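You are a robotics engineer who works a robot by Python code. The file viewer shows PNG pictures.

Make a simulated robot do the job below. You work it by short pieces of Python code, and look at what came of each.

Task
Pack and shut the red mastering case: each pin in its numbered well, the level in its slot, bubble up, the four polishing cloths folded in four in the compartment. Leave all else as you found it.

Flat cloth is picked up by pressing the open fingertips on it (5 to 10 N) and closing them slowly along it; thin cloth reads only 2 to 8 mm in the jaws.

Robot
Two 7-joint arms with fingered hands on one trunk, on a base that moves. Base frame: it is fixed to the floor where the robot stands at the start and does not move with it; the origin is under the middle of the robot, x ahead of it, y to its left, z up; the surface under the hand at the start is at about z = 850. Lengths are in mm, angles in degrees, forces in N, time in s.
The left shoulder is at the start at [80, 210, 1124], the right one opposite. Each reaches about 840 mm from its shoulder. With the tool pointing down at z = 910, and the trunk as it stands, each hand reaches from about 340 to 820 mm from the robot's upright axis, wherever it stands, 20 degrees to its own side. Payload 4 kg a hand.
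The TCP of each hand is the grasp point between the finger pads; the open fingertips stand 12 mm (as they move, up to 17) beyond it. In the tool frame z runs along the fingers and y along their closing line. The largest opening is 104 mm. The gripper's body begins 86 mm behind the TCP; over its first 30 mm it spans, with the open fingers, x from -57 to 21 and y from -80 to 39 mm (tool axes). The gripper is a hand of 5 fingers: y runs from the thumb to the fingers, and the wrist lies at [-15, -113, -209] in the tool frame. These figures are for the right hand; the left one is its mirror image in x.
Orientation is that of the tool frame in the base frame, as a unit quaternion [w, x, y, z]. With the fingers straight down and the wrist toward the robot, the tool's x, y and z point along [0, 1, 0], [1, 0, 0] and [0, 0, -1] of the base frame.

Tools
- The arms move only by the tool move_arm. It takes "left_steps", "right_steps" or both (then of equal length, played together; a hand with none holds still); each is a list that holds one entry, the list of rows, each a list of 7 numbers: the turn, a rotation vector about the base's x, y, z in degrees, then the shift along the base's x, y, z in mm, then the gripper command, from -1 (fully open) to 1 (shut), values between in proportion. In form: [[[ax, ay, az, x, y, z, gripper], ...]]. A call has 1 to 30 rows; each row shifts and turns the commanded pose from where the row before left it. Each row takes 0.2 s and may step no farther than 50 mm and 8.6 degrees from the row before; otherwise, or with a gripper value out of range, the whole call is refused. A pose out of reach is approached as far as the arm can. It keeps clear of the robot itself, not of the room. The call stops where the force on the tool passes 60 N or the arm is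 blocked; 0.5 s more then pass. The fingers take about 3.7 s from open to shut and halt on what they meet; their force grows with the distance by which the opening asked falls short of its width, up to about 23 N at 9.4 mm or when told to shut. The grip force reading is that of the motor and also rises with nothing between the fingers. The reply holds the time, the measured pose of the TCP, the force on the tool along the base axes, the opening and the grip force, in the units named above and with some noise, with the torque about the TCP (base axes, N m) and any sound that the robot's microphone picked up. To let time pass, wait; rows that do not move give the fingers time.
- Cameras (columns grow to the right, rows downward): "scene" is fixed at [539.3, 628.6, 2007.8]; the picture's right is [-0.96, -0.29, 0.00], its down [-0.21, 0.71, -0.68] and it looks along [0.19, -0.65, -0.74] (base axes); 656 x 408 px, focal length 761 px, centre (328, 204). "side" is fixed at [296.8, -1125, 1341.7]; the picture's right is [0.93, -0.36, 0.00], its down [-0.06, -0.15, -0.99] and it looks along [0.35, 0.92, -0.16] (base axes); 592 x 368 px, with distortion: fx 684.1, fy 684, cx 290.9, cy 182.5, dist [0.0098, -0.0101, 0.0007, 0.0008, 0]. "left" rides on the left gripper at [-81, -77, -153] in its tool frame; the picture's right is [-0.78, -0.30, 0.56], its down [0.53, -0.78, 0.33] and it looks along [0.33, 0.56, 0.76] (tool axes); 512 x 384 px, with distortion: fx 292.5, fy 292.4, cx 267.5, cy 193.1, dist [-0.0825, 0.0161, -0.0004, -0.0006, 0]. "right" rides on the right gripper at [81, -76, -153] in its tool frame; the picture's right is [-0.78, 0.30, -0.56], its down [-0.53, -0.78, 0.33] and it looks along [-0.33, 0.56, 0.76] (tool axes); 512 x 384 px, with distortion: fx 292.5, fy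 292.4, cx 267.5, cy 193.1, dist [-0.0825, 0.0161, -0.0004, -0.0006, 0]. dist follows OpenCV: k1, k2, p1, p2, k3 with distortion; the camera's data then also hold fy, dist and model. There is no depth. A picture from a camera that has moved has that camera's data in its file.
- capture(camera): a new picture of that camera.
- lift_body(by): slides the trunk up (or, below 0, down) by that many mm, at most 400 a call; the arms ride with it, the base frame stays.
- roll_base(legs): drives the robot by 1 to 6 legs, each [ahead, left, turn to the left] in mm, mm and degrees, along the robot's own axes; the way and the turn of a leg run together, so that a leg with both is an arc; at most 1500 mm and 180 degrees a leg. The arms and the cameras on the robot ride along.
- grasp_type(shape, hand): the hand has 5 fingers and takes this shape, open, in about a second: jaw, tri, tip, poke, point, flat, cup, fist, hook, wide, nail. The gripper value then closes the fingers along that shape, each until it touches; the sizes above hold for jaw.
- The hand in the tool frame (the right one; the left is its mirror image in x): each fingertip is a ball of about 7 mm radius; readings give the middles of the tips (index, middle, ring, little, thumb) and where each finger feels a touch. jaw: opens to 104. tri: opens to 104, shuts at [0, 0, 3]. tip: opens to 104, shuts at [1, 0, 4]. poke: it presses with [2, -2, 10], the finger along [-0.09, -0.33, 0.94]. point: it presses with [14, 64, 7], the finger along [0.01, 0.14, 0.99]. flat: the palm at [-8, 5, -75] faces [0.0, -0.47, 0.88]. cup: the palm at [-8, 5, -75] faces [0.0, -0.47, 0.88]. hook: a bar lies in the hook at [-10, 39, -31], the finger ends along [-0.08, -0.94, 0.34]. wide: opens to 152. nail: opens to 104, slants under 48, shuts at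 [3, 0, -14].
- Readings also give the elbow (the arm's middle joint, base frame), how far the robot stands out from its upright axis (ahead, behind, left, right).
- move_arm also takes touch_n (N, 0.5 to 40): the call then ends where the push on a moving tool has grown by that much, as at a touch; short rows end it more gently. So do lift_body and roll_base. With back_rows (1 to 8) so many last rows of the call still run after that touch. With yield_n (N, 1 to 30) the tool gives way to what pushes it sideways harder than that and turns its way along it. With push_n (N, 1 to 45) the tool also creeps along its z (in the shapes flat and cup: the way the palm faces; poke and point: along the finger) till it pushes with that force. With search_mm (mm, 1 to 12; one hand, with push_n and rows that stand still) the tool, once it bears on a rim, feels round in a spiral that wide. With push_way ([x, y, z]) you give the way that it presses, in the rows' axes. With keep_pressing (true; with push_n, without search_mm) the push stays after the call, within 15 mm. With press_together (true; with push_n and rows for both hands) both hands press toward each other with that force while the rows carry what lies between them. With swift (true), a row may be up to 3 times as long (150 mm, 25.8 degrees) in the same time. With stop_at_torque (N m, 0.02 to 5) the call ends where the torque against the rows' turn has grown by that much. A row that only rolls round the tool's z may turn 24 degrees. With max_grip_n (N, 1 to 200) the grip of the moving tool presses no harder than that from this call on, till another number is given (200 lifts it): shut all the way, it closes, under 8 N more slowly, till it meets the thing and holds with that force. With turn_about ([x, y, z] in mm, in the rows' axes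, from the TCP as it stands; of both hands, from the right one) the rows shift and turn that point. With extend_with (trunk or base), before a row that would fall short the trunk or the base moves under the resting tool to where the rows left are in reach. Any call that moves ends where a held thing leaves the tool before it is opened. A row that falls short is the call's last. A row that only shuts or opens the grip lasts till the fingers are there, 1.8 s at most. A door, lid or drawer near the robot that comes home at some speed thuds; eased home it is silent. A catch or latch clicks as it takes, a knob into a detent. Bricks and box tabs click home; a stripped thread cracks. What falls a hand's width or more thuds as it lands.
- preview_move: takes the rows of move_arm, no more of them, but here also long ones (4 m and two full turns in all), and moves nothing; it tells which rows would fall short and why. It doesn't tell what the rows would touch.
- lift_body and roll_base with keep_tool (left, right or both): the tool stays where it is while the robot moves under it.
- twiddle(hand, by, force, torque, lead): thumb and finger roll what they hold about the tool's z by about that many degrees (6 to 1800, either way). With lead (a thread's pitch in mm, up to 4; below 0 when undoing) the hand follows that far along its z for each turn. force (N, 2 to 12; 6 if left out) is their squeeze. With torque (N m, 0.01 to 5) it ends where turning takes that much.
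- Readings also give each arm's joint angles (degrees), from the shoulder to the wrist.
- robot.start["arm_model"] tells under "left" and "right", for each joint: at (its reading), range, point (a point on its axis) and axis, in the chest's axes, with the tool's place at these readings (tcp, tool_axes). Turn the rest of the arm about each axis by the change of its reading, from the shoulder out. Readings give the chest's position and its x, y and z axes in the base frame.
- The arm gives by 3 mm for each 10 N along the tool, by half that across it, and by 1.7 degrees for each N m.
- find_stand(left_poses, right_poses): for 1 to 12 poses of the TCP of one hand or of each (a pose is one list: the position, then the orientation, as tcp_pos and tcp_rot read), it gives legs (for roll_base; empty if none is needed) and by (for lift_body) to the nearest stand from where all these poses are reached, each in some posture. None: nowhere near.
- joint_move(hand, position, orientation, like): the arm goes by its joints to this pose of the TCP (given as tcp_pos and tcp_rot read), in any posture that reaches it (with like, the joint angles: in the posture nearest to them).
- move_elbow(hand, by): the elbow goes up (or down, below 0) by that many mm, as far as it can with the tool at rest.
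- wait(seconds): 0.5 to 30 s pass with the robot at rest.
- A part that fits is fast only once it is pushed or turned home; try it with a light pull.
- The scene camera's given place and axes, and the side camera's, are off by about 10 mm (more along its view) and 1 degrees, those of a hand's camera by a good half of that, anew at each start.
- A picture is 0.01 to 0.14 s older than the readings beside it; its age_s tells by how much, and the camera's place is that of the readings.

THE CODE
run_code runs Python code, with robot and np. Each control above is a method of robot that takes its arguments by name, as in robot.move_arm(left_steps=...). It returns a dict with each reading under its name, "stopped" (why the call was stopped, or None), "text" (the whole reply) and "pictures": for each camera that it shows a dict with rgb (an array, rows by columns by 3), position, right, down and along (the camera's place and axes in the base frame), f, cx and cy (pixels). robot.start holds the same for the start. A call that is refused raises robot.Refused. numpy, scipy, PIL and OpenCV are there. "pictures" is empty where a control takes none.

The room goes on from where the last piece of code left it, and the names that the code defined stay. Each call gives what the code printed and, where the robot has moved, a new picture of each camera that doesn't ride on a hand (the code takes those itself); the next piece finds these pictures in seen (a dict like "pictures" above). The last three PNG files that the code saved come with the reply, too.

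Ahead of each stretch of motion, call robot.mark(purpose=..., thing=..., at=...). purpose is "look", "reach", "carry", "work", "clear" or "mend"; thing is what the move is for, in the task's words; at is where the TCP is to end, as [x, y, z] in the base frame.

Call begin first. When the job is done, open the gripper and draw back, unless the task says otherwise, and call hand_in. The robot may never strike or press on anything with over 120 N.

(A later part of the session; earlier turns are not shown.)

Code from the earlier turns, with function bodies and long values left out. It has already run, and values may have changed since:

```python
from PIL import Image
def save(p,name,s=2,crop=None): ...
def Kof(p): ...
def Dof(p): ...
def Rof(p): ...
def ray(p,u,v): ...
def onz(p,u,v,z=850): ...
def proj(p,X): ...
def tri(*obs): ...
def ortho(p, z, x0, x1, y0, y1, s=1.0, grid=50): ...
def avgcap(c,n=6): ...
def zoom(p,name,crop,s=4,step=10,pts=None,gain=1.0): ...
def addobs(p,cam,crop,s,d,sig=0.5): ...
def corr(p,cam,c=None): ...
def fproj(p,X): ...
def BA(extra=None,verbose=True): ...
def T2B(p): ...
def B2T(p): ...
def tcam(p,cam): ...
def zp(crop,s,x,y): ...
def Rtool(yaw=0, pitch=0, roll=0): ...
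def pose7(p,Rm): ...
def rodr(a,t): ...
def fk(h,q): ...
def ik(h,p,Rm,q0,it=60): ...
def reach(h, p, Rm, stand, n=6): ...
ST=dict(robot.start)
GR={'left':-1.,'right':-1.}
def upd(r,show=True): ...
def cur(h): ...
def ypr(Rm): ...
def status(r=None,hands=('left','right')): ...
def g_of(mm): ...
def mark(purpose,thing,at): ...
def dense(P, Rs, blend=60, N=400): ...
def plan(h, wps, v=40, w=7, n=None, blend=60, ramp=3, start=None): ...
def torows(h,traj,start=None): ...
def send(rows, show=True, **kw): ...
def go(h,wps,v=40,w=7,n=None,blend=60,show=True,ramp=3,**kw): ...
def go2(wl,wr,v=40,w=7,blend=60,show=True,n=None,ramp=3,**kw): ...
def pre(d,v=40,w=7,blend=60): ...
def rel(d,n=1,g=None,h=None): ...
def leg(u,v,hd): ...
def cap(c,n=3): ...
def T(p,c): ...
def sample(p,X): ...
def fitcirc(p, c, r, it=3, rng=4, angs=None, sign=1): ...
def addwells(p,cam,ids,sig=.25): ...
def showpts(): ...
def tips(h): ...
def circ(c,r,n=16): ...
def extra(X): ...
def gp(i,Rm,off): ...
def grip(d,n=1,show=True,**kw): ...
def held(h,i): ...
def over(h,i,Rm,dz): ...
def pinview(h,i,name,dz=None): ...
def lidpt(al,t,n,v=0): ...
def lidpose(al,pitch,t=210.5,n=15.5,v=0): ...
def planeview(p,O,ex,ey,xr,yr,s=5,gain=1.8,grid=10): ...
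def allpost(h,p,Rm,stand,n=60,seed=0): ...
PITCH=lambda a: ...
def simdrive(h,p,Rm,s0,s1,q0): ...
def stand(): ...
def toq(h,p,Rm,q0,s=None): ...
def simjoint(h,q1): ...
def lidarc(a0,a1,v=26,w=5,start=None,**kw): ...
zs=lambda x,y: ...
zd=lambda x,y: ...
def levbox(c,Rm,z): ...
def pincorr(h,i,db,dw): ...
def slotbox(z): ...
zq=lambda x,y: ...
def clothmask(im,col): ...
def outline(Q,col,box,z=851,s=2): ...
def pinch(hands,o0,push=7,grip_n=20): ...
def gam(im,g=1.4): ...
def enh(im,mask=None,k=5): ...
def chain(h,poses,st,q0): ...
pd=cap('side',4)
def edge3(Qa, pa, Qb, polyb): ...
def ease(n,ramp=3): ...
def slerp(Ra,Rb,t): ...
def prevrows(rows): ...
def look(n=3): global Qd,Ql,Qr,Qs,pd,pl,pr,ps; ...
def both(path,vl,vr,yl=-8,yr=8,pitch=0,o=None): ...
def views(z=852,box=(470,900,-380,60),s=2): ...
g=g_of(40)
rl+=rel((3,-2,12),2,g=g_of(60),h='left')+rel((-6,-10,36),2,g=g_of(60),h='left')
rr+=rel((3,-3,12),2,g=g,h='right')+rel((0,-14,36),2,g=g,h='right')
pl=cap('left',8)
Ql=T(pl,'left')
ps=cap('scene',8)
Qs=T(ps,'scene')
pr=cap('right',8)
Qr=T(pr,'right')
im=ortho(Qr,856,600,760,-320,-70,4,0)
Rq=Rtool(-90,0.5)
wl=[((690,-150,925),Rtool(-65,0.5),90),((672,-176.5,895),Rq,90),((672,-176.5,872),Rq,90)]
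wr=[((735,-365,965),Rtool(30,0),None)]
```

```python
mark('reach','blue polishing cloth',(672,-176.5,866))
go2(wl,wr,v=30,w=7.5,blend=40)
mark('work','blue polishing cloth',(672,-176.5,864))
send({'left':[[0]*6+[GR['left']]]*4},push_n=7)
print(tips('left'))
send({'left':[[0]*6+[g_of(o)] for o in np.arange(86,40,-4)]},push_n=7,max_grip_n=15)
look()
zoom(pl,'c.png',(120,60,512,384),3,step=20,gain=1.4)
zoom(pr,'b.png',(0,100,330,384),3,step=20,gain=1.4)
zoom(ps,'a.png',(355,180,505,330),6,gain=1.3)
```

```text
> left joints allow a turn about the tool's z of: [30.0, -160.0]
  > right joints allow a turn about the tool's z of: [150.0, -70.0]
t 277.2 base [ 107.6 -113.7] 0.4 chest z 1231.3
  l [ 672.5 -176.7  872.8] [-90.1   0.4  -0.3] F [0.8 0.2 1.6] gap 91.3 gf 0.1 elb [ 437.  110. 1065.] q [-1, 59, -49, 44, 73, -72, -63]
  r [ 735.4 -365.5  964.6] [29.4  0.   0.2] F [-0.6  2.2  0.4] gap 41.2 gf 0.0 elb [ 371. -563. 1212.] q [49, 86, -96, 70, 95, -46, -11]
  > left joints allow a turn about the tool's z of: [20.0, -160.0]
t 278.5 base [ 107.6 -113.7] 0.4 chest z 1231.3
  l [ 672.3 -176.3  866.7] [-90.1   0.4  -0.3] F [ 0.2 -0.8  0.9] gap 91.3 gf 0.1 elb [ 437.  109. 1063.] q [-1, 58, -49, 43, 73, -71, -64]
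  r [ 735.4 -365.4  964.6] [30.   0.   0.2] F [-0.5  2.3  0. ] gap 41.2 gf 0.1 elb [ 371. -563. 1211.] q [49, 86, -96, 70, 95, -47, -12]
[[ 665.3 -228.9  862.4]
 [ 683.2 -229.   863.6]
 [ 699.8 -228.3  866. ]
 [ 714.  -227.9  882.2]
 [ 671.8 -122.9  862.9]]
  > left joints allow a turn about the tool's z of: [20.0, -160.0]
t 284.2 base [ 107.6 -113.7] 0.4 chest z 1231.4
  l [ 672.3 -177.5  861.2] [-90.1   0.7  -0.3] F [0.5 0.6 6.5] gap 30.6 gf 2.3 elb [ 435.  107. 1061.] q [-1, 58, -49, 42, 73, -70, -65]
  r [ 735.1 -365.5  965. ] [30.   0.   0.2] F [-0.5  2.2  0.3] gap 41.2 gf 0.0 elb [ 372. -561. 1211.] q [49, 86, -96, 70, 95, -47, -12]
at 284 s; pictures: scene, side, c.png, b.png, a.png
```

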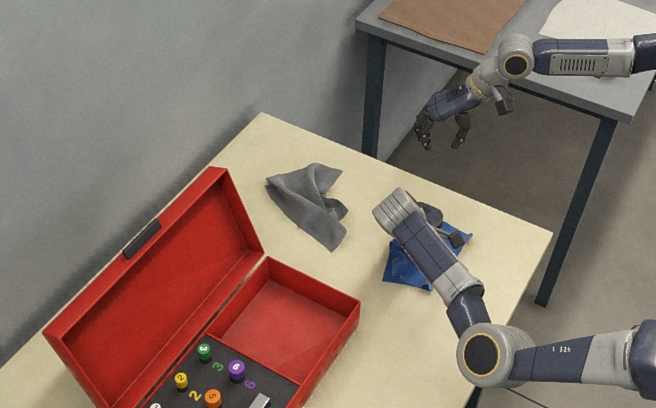

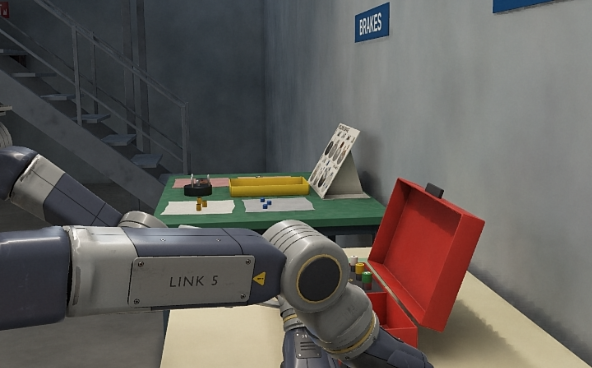

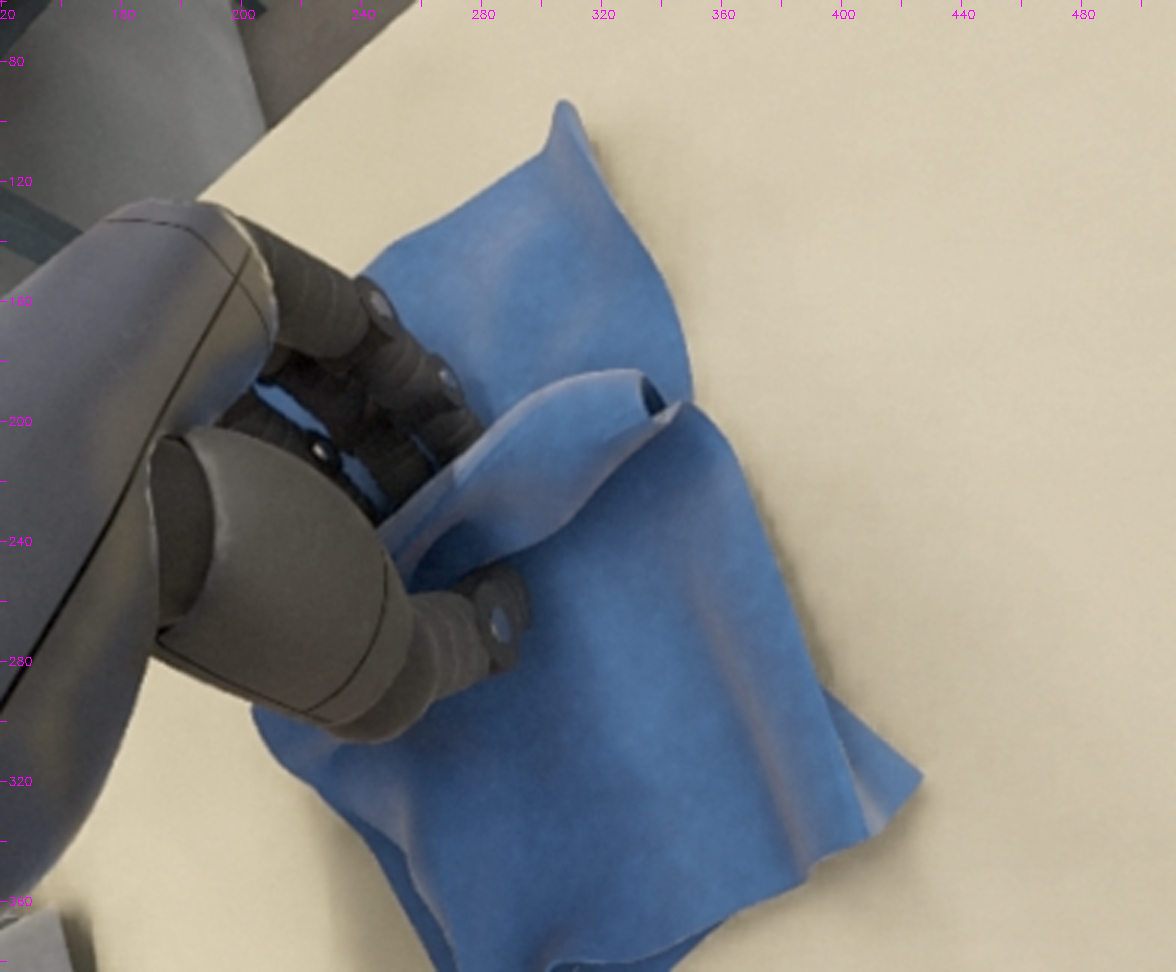

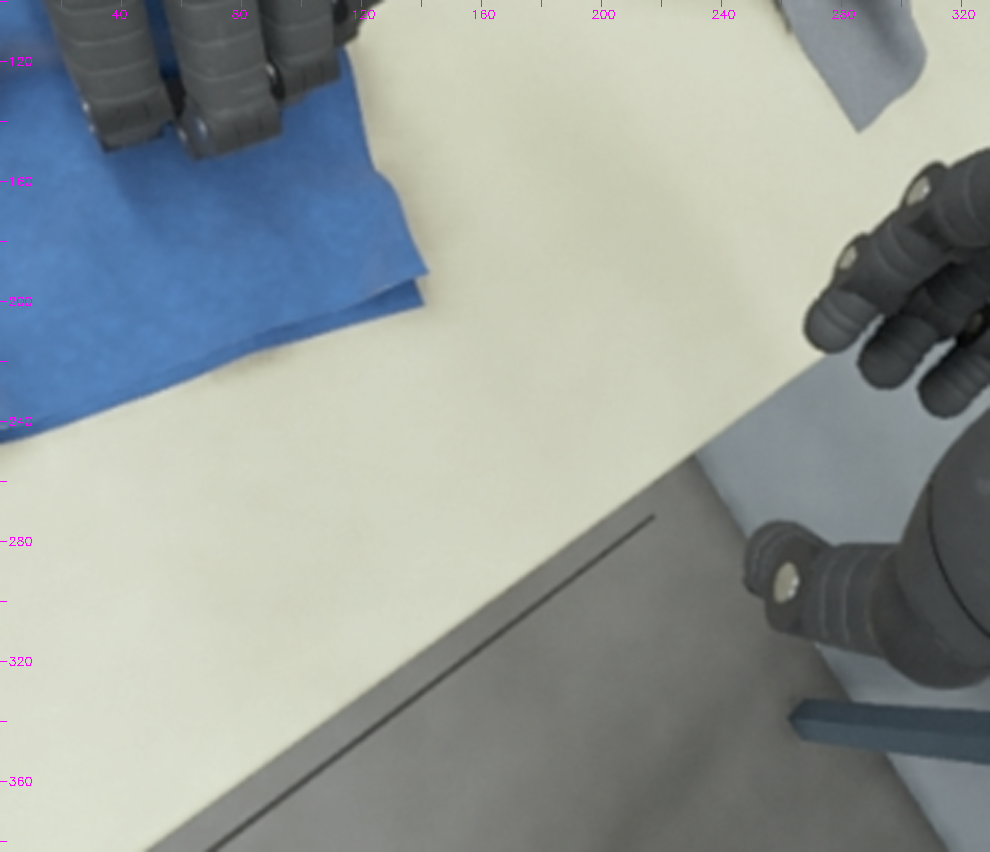

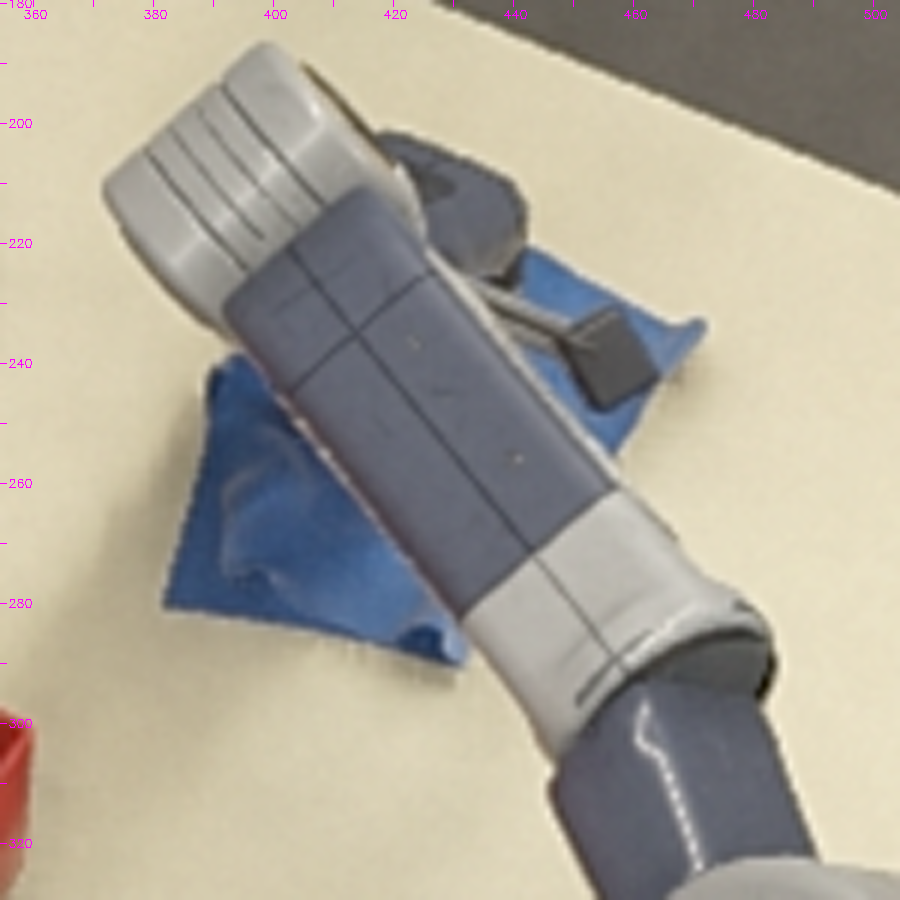

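```python
send({'left':[[0]*6+[g] for g in [g_of(o) for o in np.arange(27,6,-4)]+[1.]*2]},push_n=7,max_grip_n=20)
look()
views(854,(560,790,-320,-30),3.5)
```

```text
> left joints allow a turn about the tool's z of: [20.0, -160.0]
t 286.7 base [ 107.6 -113.7] 0.4 chest z 1231.4
  l [ 672.8 -177.3  861.3] [-90.1   0.7  -0.3] F [0.  0.7 7. ] gap 11.3 gf 20.2 elb [ 435.  106. 1061.] q [-2, 58, -49, 42, 73, -71, -65]
  r [ 735.  -365.4  964.9] [30.   0.   0.2] F [-0.5  2.3  0.4] gap 41.2 gf 0.0 elb [ 372. -561. 1211.] q [49, 86, -96, 70, 95, -47, -12]
at 287 s; pictures: scene, side, a.png, b.png, c.png
```

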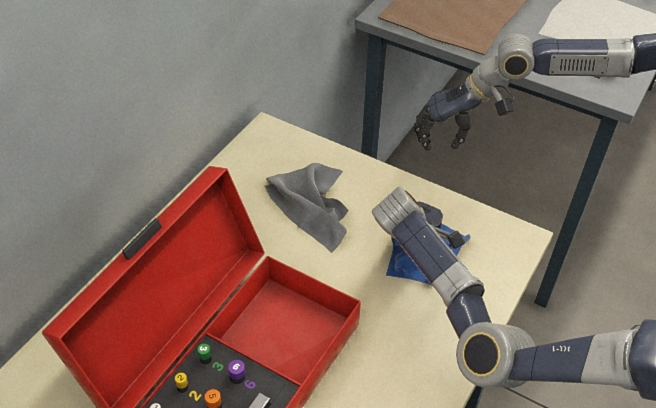

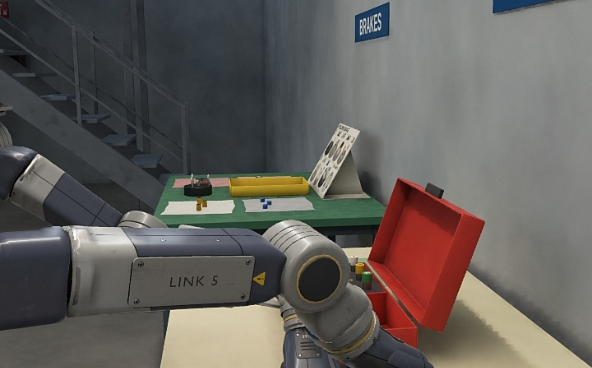

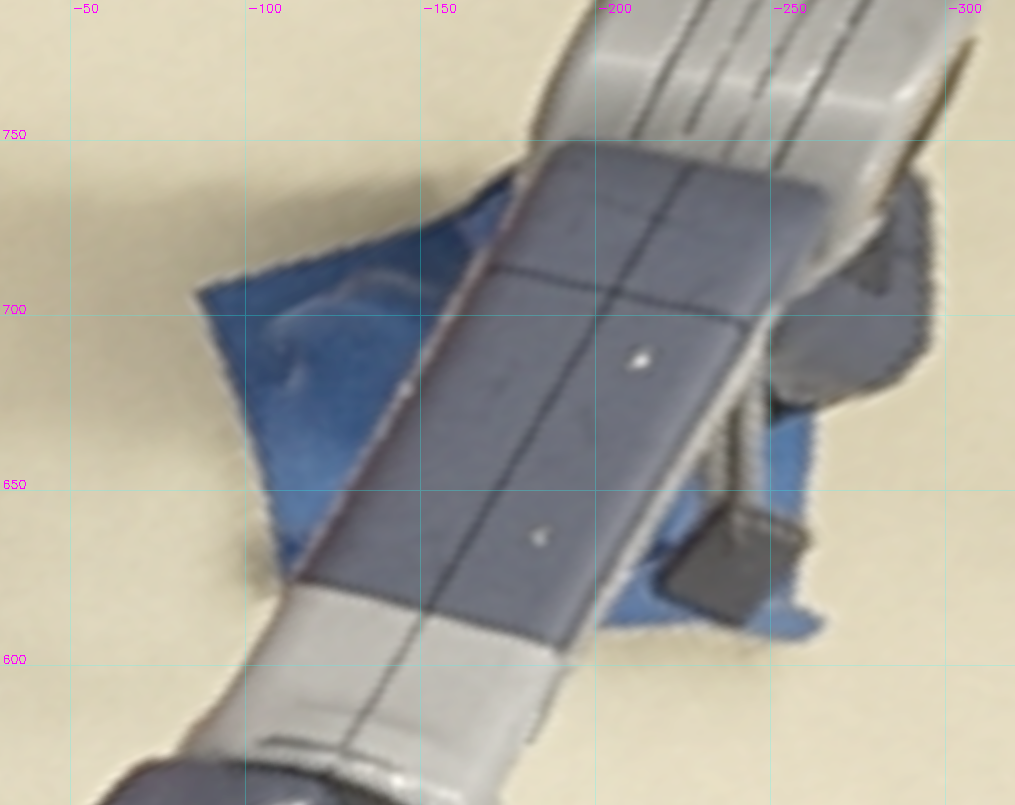

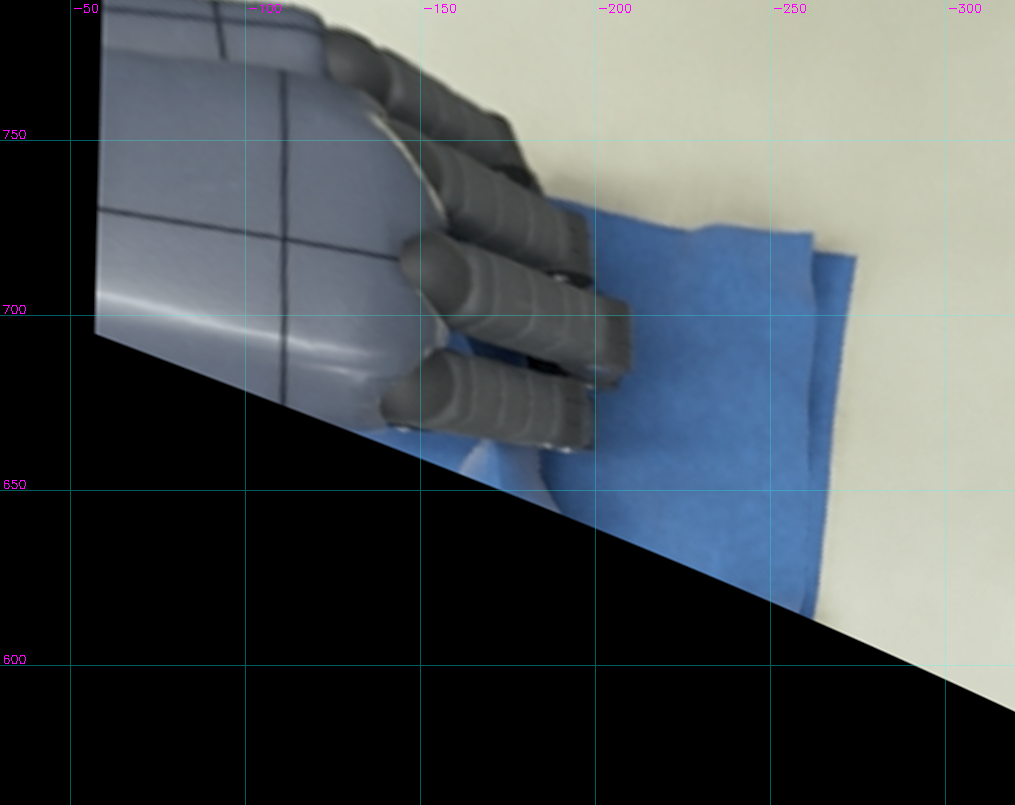

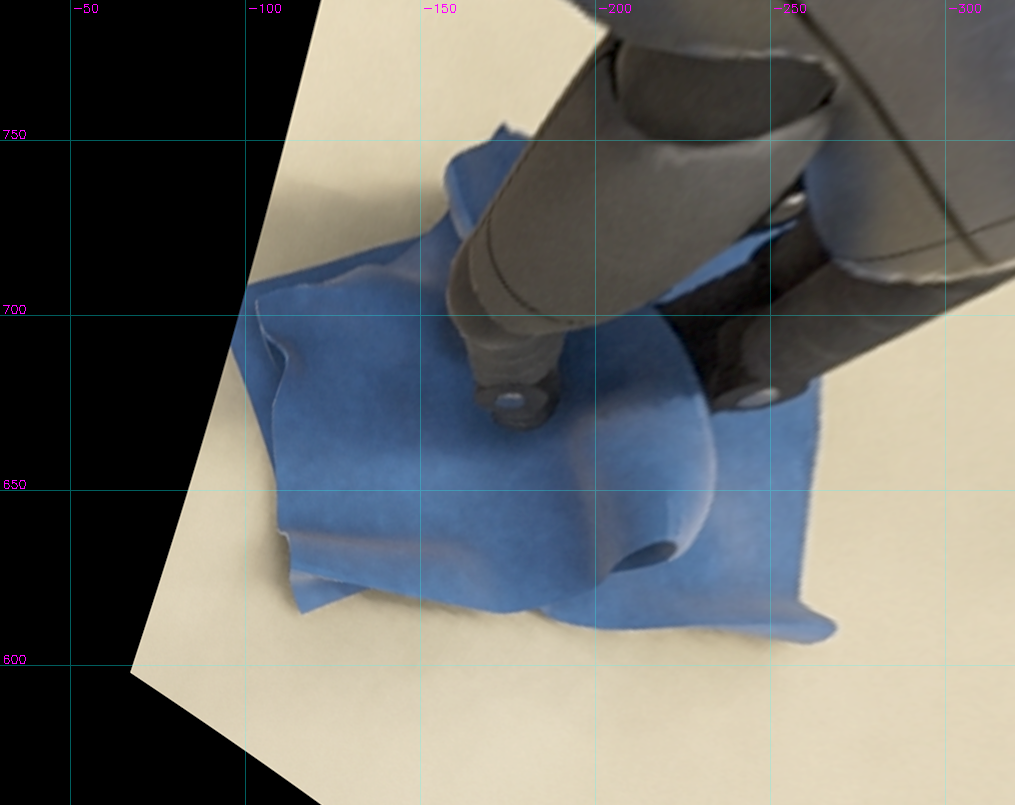

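```python
mark('carry','blue polishing cloth',(673,-177,898))
send({'left':rel((0,0,37),5,h='left')})
look()
zoom(pl,'c.png',(120,60,512,384),3,step=20,gain=1.4)
zoom(pr,'b.png',(0,0,250,280),3,step=20,gain=1.4)
zoom(ps,'a.png',(355,180,505,330),6,gain=1.3)
```

```text
> left joints allow a turn about the tool's z of: [30.0, -170.0]
t 288.2 base [ 107.6 -113.7] 0.4 chest z 1231.3
  l [ 671.8 -176.2  894.8] [-90.1   0.6  -0.2] F [0.8 0.1 0.7] gap 6.7 gf 19.6 elb [ 440.  113. 1068.] q [0, 60, -48, 47, 72, -74, -61]
  r [ 735.4 -365.4  964.7] [30.   0.   0.2] F [-0.1  2.7 -0.1] gap 41.2 gf 0.1 elb [ 371. -563. 1211.] q [49, 86, -96, 70, 95, -47, -12]
at 288 s; pictures: scene, side, c.png, b.png, a.png
```

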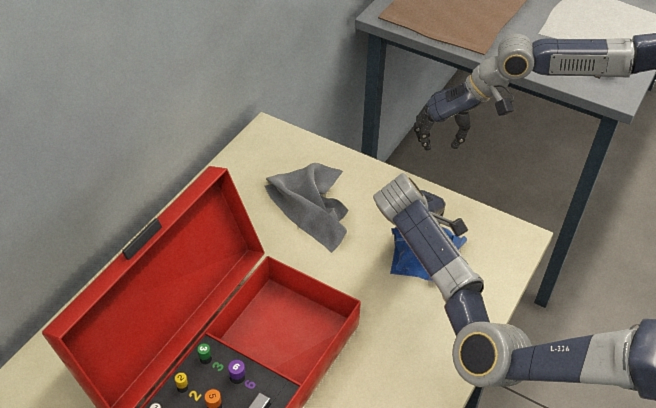

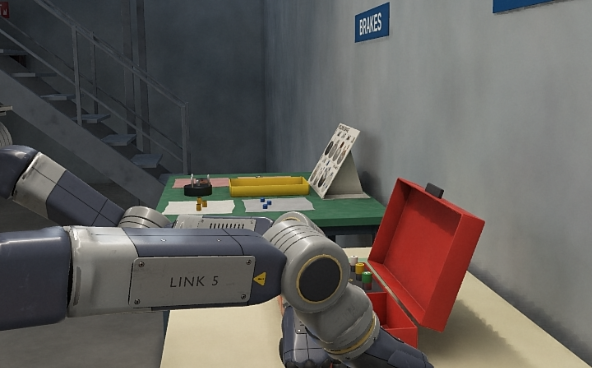

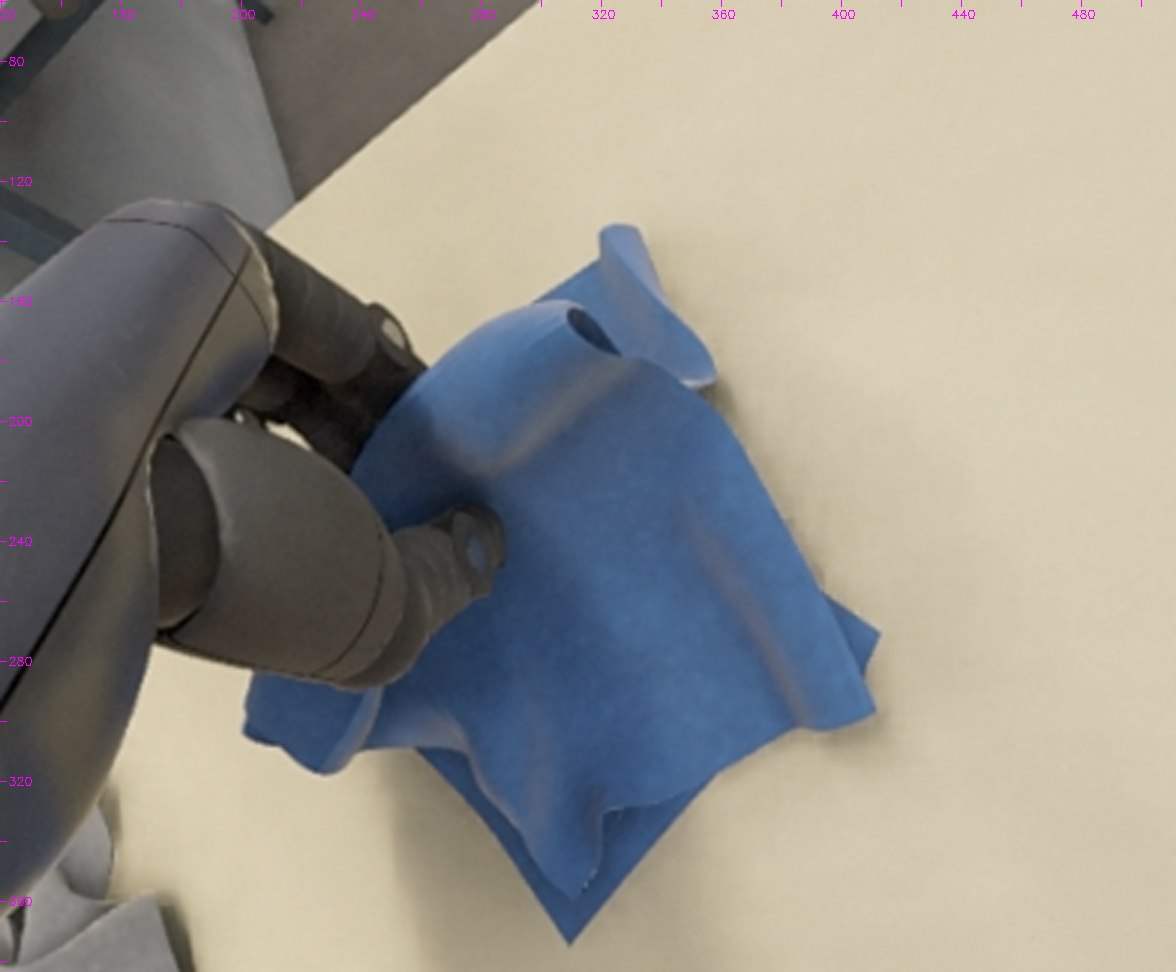

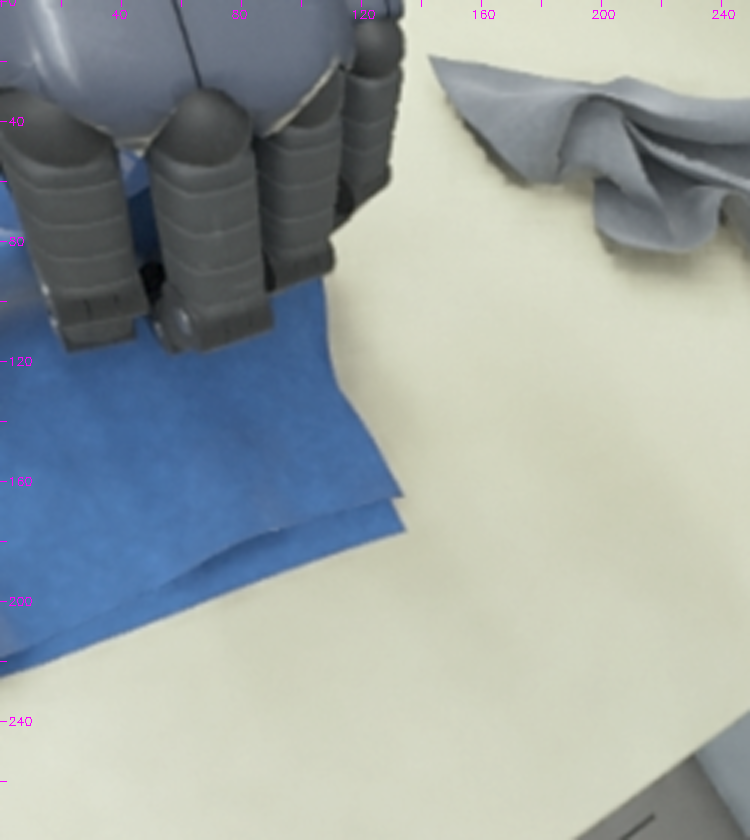

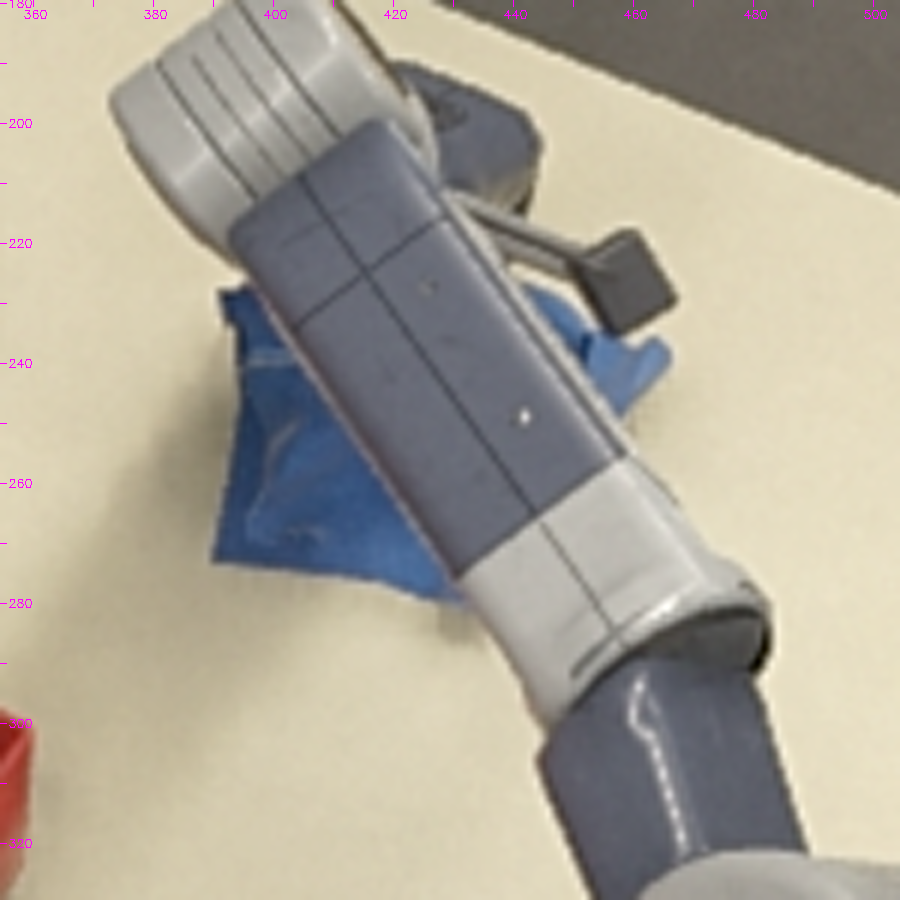

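```python
wl=[((675,-172,1010),Rtool(-85,0),None),((705,-30,1050),Rtool(-45,0),None),((738,128,1040),Rtool(0,0),None),((740,134,1000),Rtool(0,0),None)]
pre({'left':wl},v=30,w=6)
mark('carry','blue polishing cloth',(740,134,1000))
go('left',wl,v=30,w=6,blend=60)
look();look()
zoom(pl,'c.png',(120,60,512,384),3,step=20,gain=1.4)
zoom(pd,'b.png',(240,200,440,368),5,step=10,gain=1.4)
zoom(ps,'a.png',(200,220,400,400),5,gain=1.3)
```

```text
23 rows: every row is in reach
left fingertips at the last pose, as now bent (base frame): [[761.0, -66.0, 996.0], [763.0, -49.0, 997.0], [763.0, -33.0, 999.0], [769.0, -18.0, 1012.0], [748.0, -58.0, 1000.0]]
  > left joints allow a turn about the tool's z of: [90.0, -120.0]
t 294.0 base [ 107.6 -113.7] 0.4 chest z 1231.0
  l [740.7 133.3 999.8] [-0.1 -0.2  0.3] F [-0.4  0.3  0.3] gap 6.4 gf 20.0 elb [ 383.  250. 1062.] q [34, 58, -48, 78, 33, -82, 18]
  r [ 735.3 -365.1  965.1] [30.   0.   0.2] F [ 0.3  1.6 -0.3] gap 41.2 gf 0.1 elb [ 371. -563. 1211.] q [49, 86, -96, 70, 95, -47, -12]
at 294 s; pictures: scene, side, c.png, b.png, a.png
```

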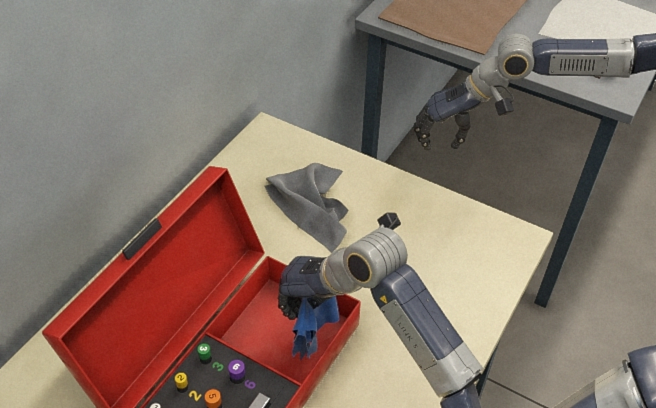

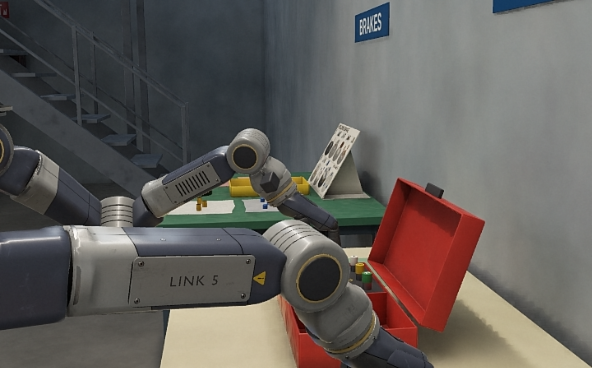

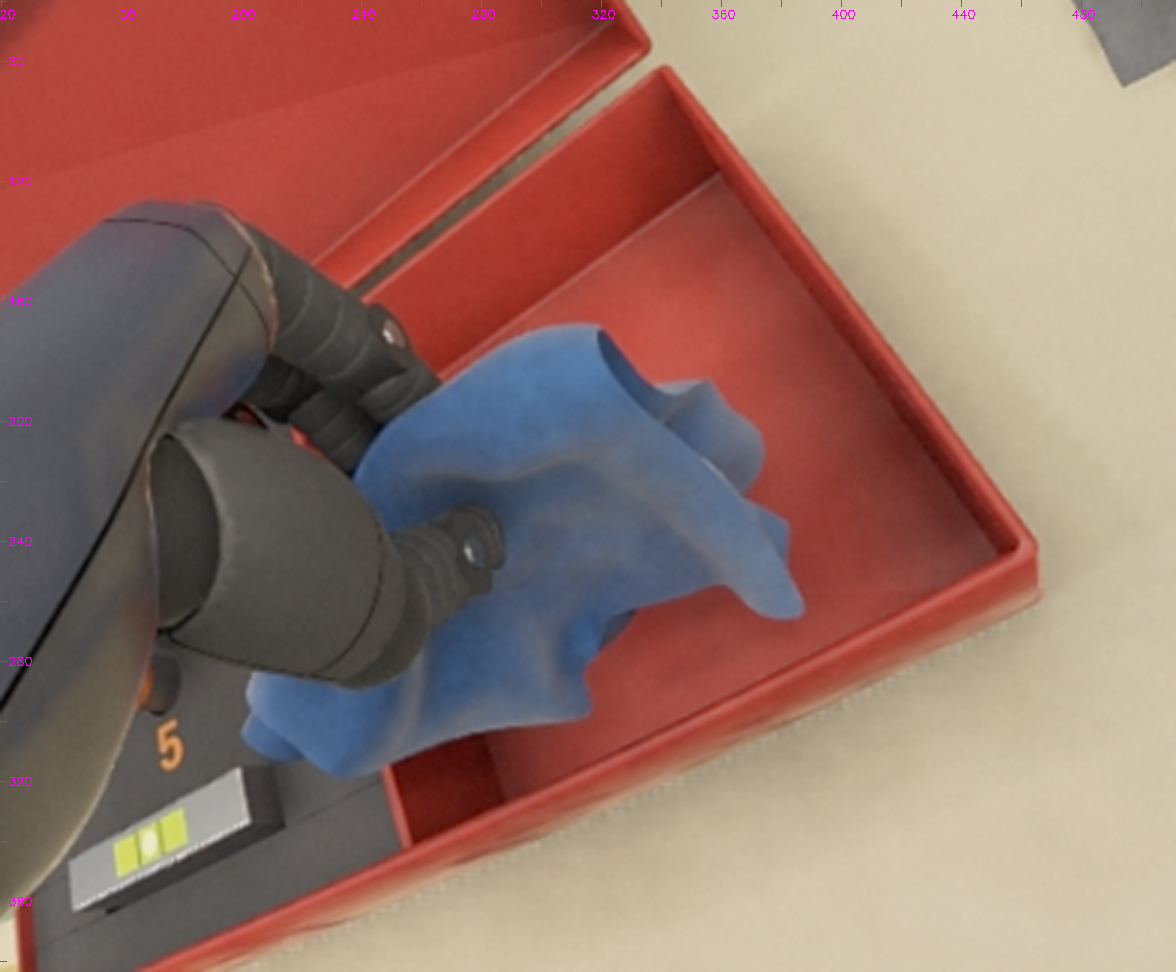

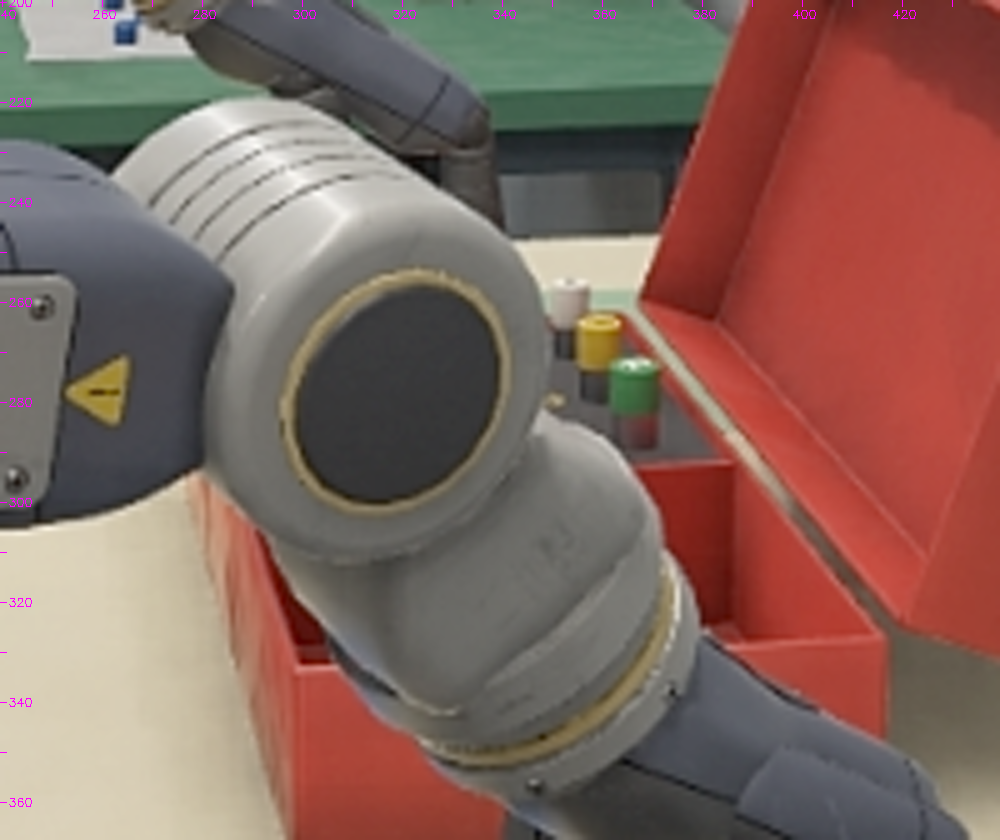

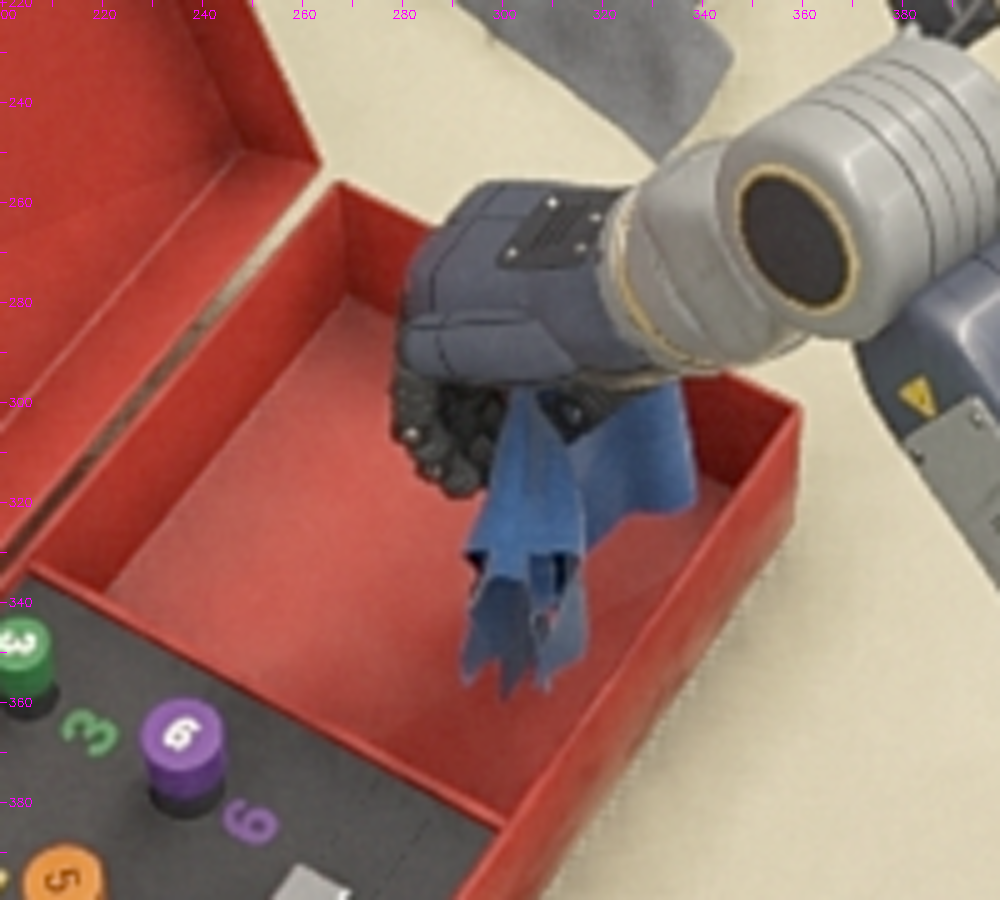

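```python
print(tri((Ql,316,297),(Qs,316,351)),tri((Ql,385,263),(Qs,338,320)),tri((Ql,233,317),(Qs,316,331)),tri((Ql,202,304),(Qs,293,331)))
for uv in [(293,357),(300.5,359),(308,357),(316,351)]:
    o,d=ray(Qs,*uv);print(o+d*(180-o[1])/d[1])
```

```text
(array([714.9, 158.2, 911.5]), [0.6, 0.6]) (array([711.8,  90.6, 920.7]), [0.6, 0.6]) (array([ 704.3,  176.5, 1005.4]), [1.3, 1.3]) (array([ 727.4,  198.6, 1009. ]), [4.8, 4.8])
[746.8 180.  895.1]
[731.6 180.  901.7]
[716.5 180.  921.1]
[700.9 180.  952.8]
at 294 s; pictures: none, as the robot has not moved
```

```python
wl=[((738,134,980),None,None),((724,134,950),None,None),((760,134,928),None,None),((826,134,879),None,None)]
mark('carry','blue polishing cloth',(826,134,879))
go('left',wl,v=16,blend=25)
look()
zoom(pl,'c.png',(120,60,512,384),3,step=20,gain=1.4)
zoom(ps,'a.png',(200,220,400,400),5,gain=1.3)
```

```text
> left joints allow a turn about the tool's z of: [40.0, -60.0]
t 297.3 base [ 107.6 -113.7] 0.4 chest z 1230.5
  l [826.3 133.8 879.3] [-0.1  0.  -0.2] F [0.3 1.6 0.9] gap 6.4 gf 20.3 elb [ 415.  205. 1066.] q [22, 59, -48, 44, 33, -55, 10]
  r [ 735.2 -365.2  965.1] [30.   0.   0.2] F [ 0.2  1.4 -0.3] gap 41.2 gf 0.1 elb [ 371. -563. 1211.] q [49, 86, -96, 70, 95, -47, -12]
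at 297 s; pictures: scene, side, c.png, a.png
```

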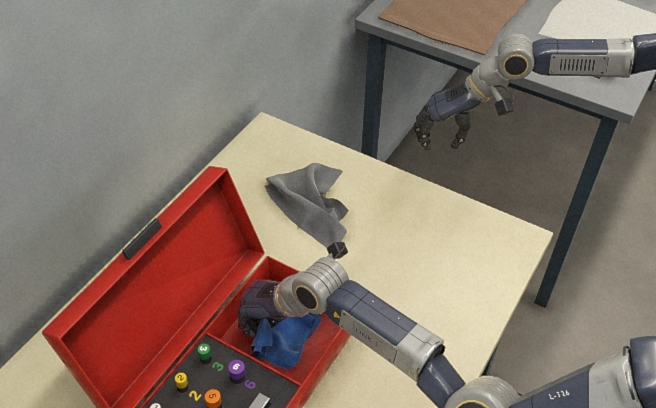

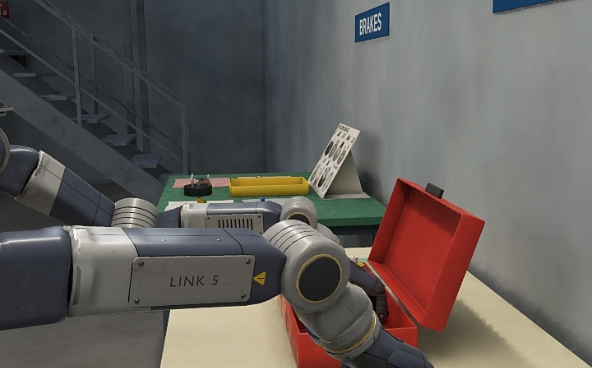

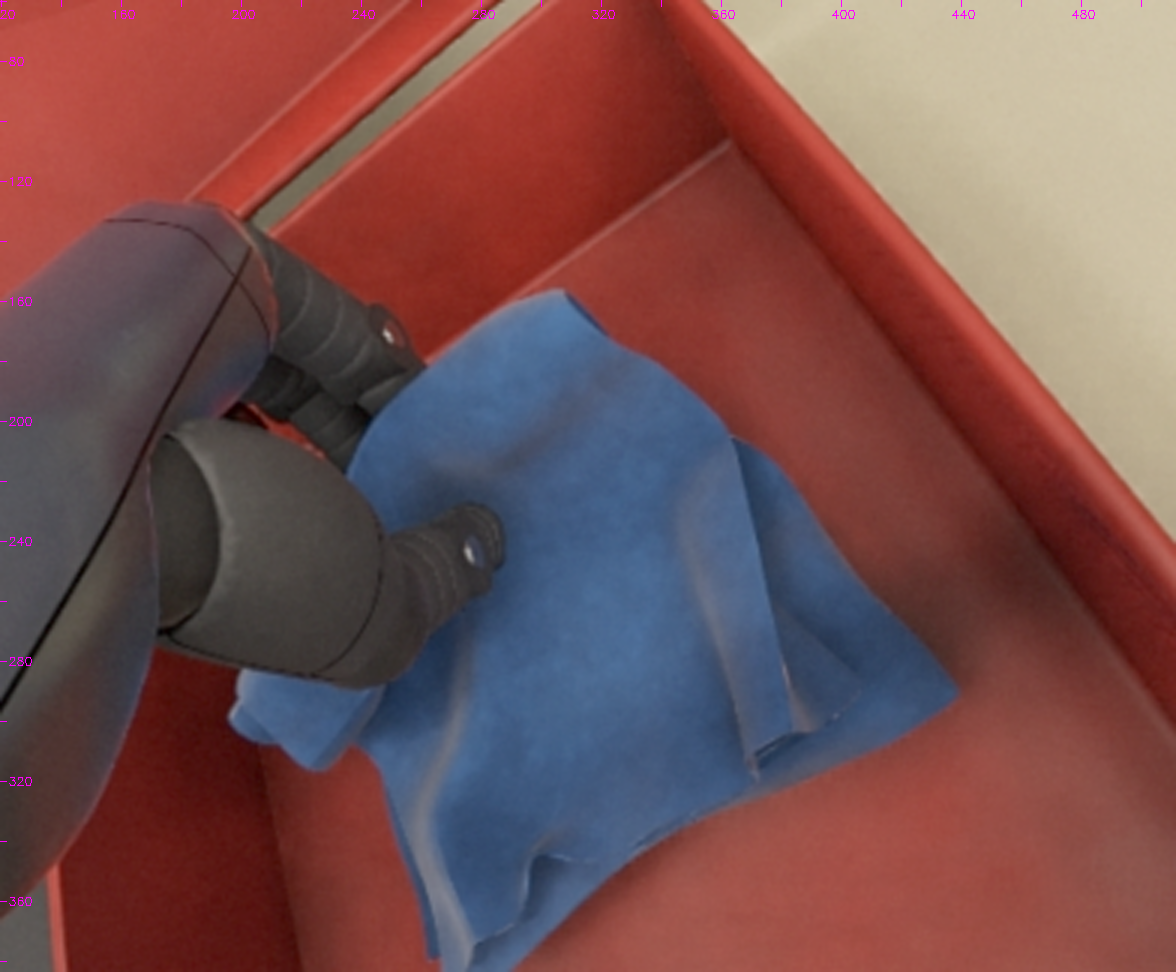

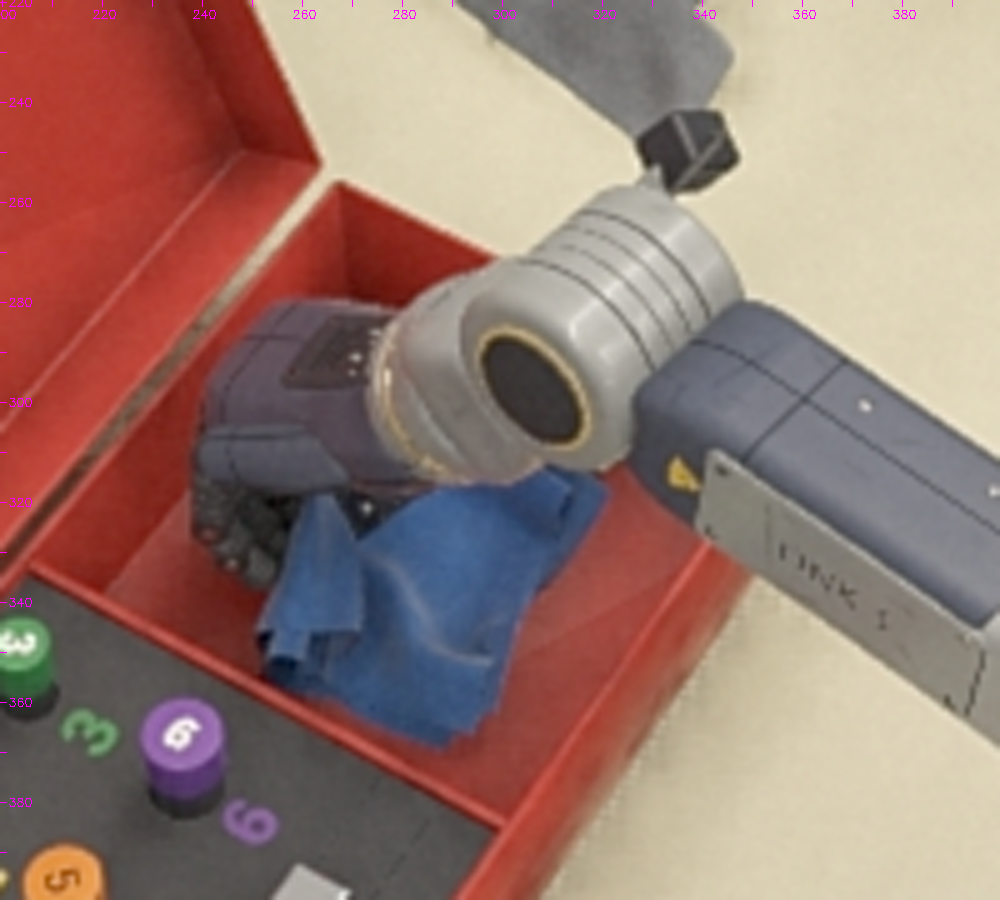

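```python
mark('clear','blue polishing cloth',(838,134,960))
g=g_of(28)
send({'left':rel((4,0,-3),4,g=g,h='left')+rel((4,0,14),2,g=g,h='left')+rel((10,0,14),2,g=g,h='left')+rel((4,0,20),1,g=g,h='left')+rel((-10,0,36),2,g=g,h='left')})
look()
zoom(pl,'c.png',(120,60,512,384),3,step=20,gain=1.4)
zoom(ps,'a.png',(200,220,400,400),5,gain=1.3)
Image.fromarray(gam(ortho(Ql,860,690,910,20,240,4))).save('b.png')
```

```text
> left joints allow a turn about the tool's z of: [40.0, -60.0]
t 299.9 base [ 107.6 -113.7] 0.4 chest z 1232.1
  l [838.4 134.9 959.9] [-0.1  0.2  0. ] F [ 0.3 -1.   0.4] gap 28.5 gf 0.0 elb [ 434.  211. 1103.] q [22, 67, -46, 45, 36, -64, 10]
  r [ 735.1 -365.2  965. ] [30.   0.   0.2] F [ 0.1  1.4 -1.2] gap 41.2 gf 0.0 elb [ 371. -563. 1212.] q [49, 86, -96, 70, 95, -46, -12]
at 300 s; pictures: scene, side, c.png, a.png, b.png
```

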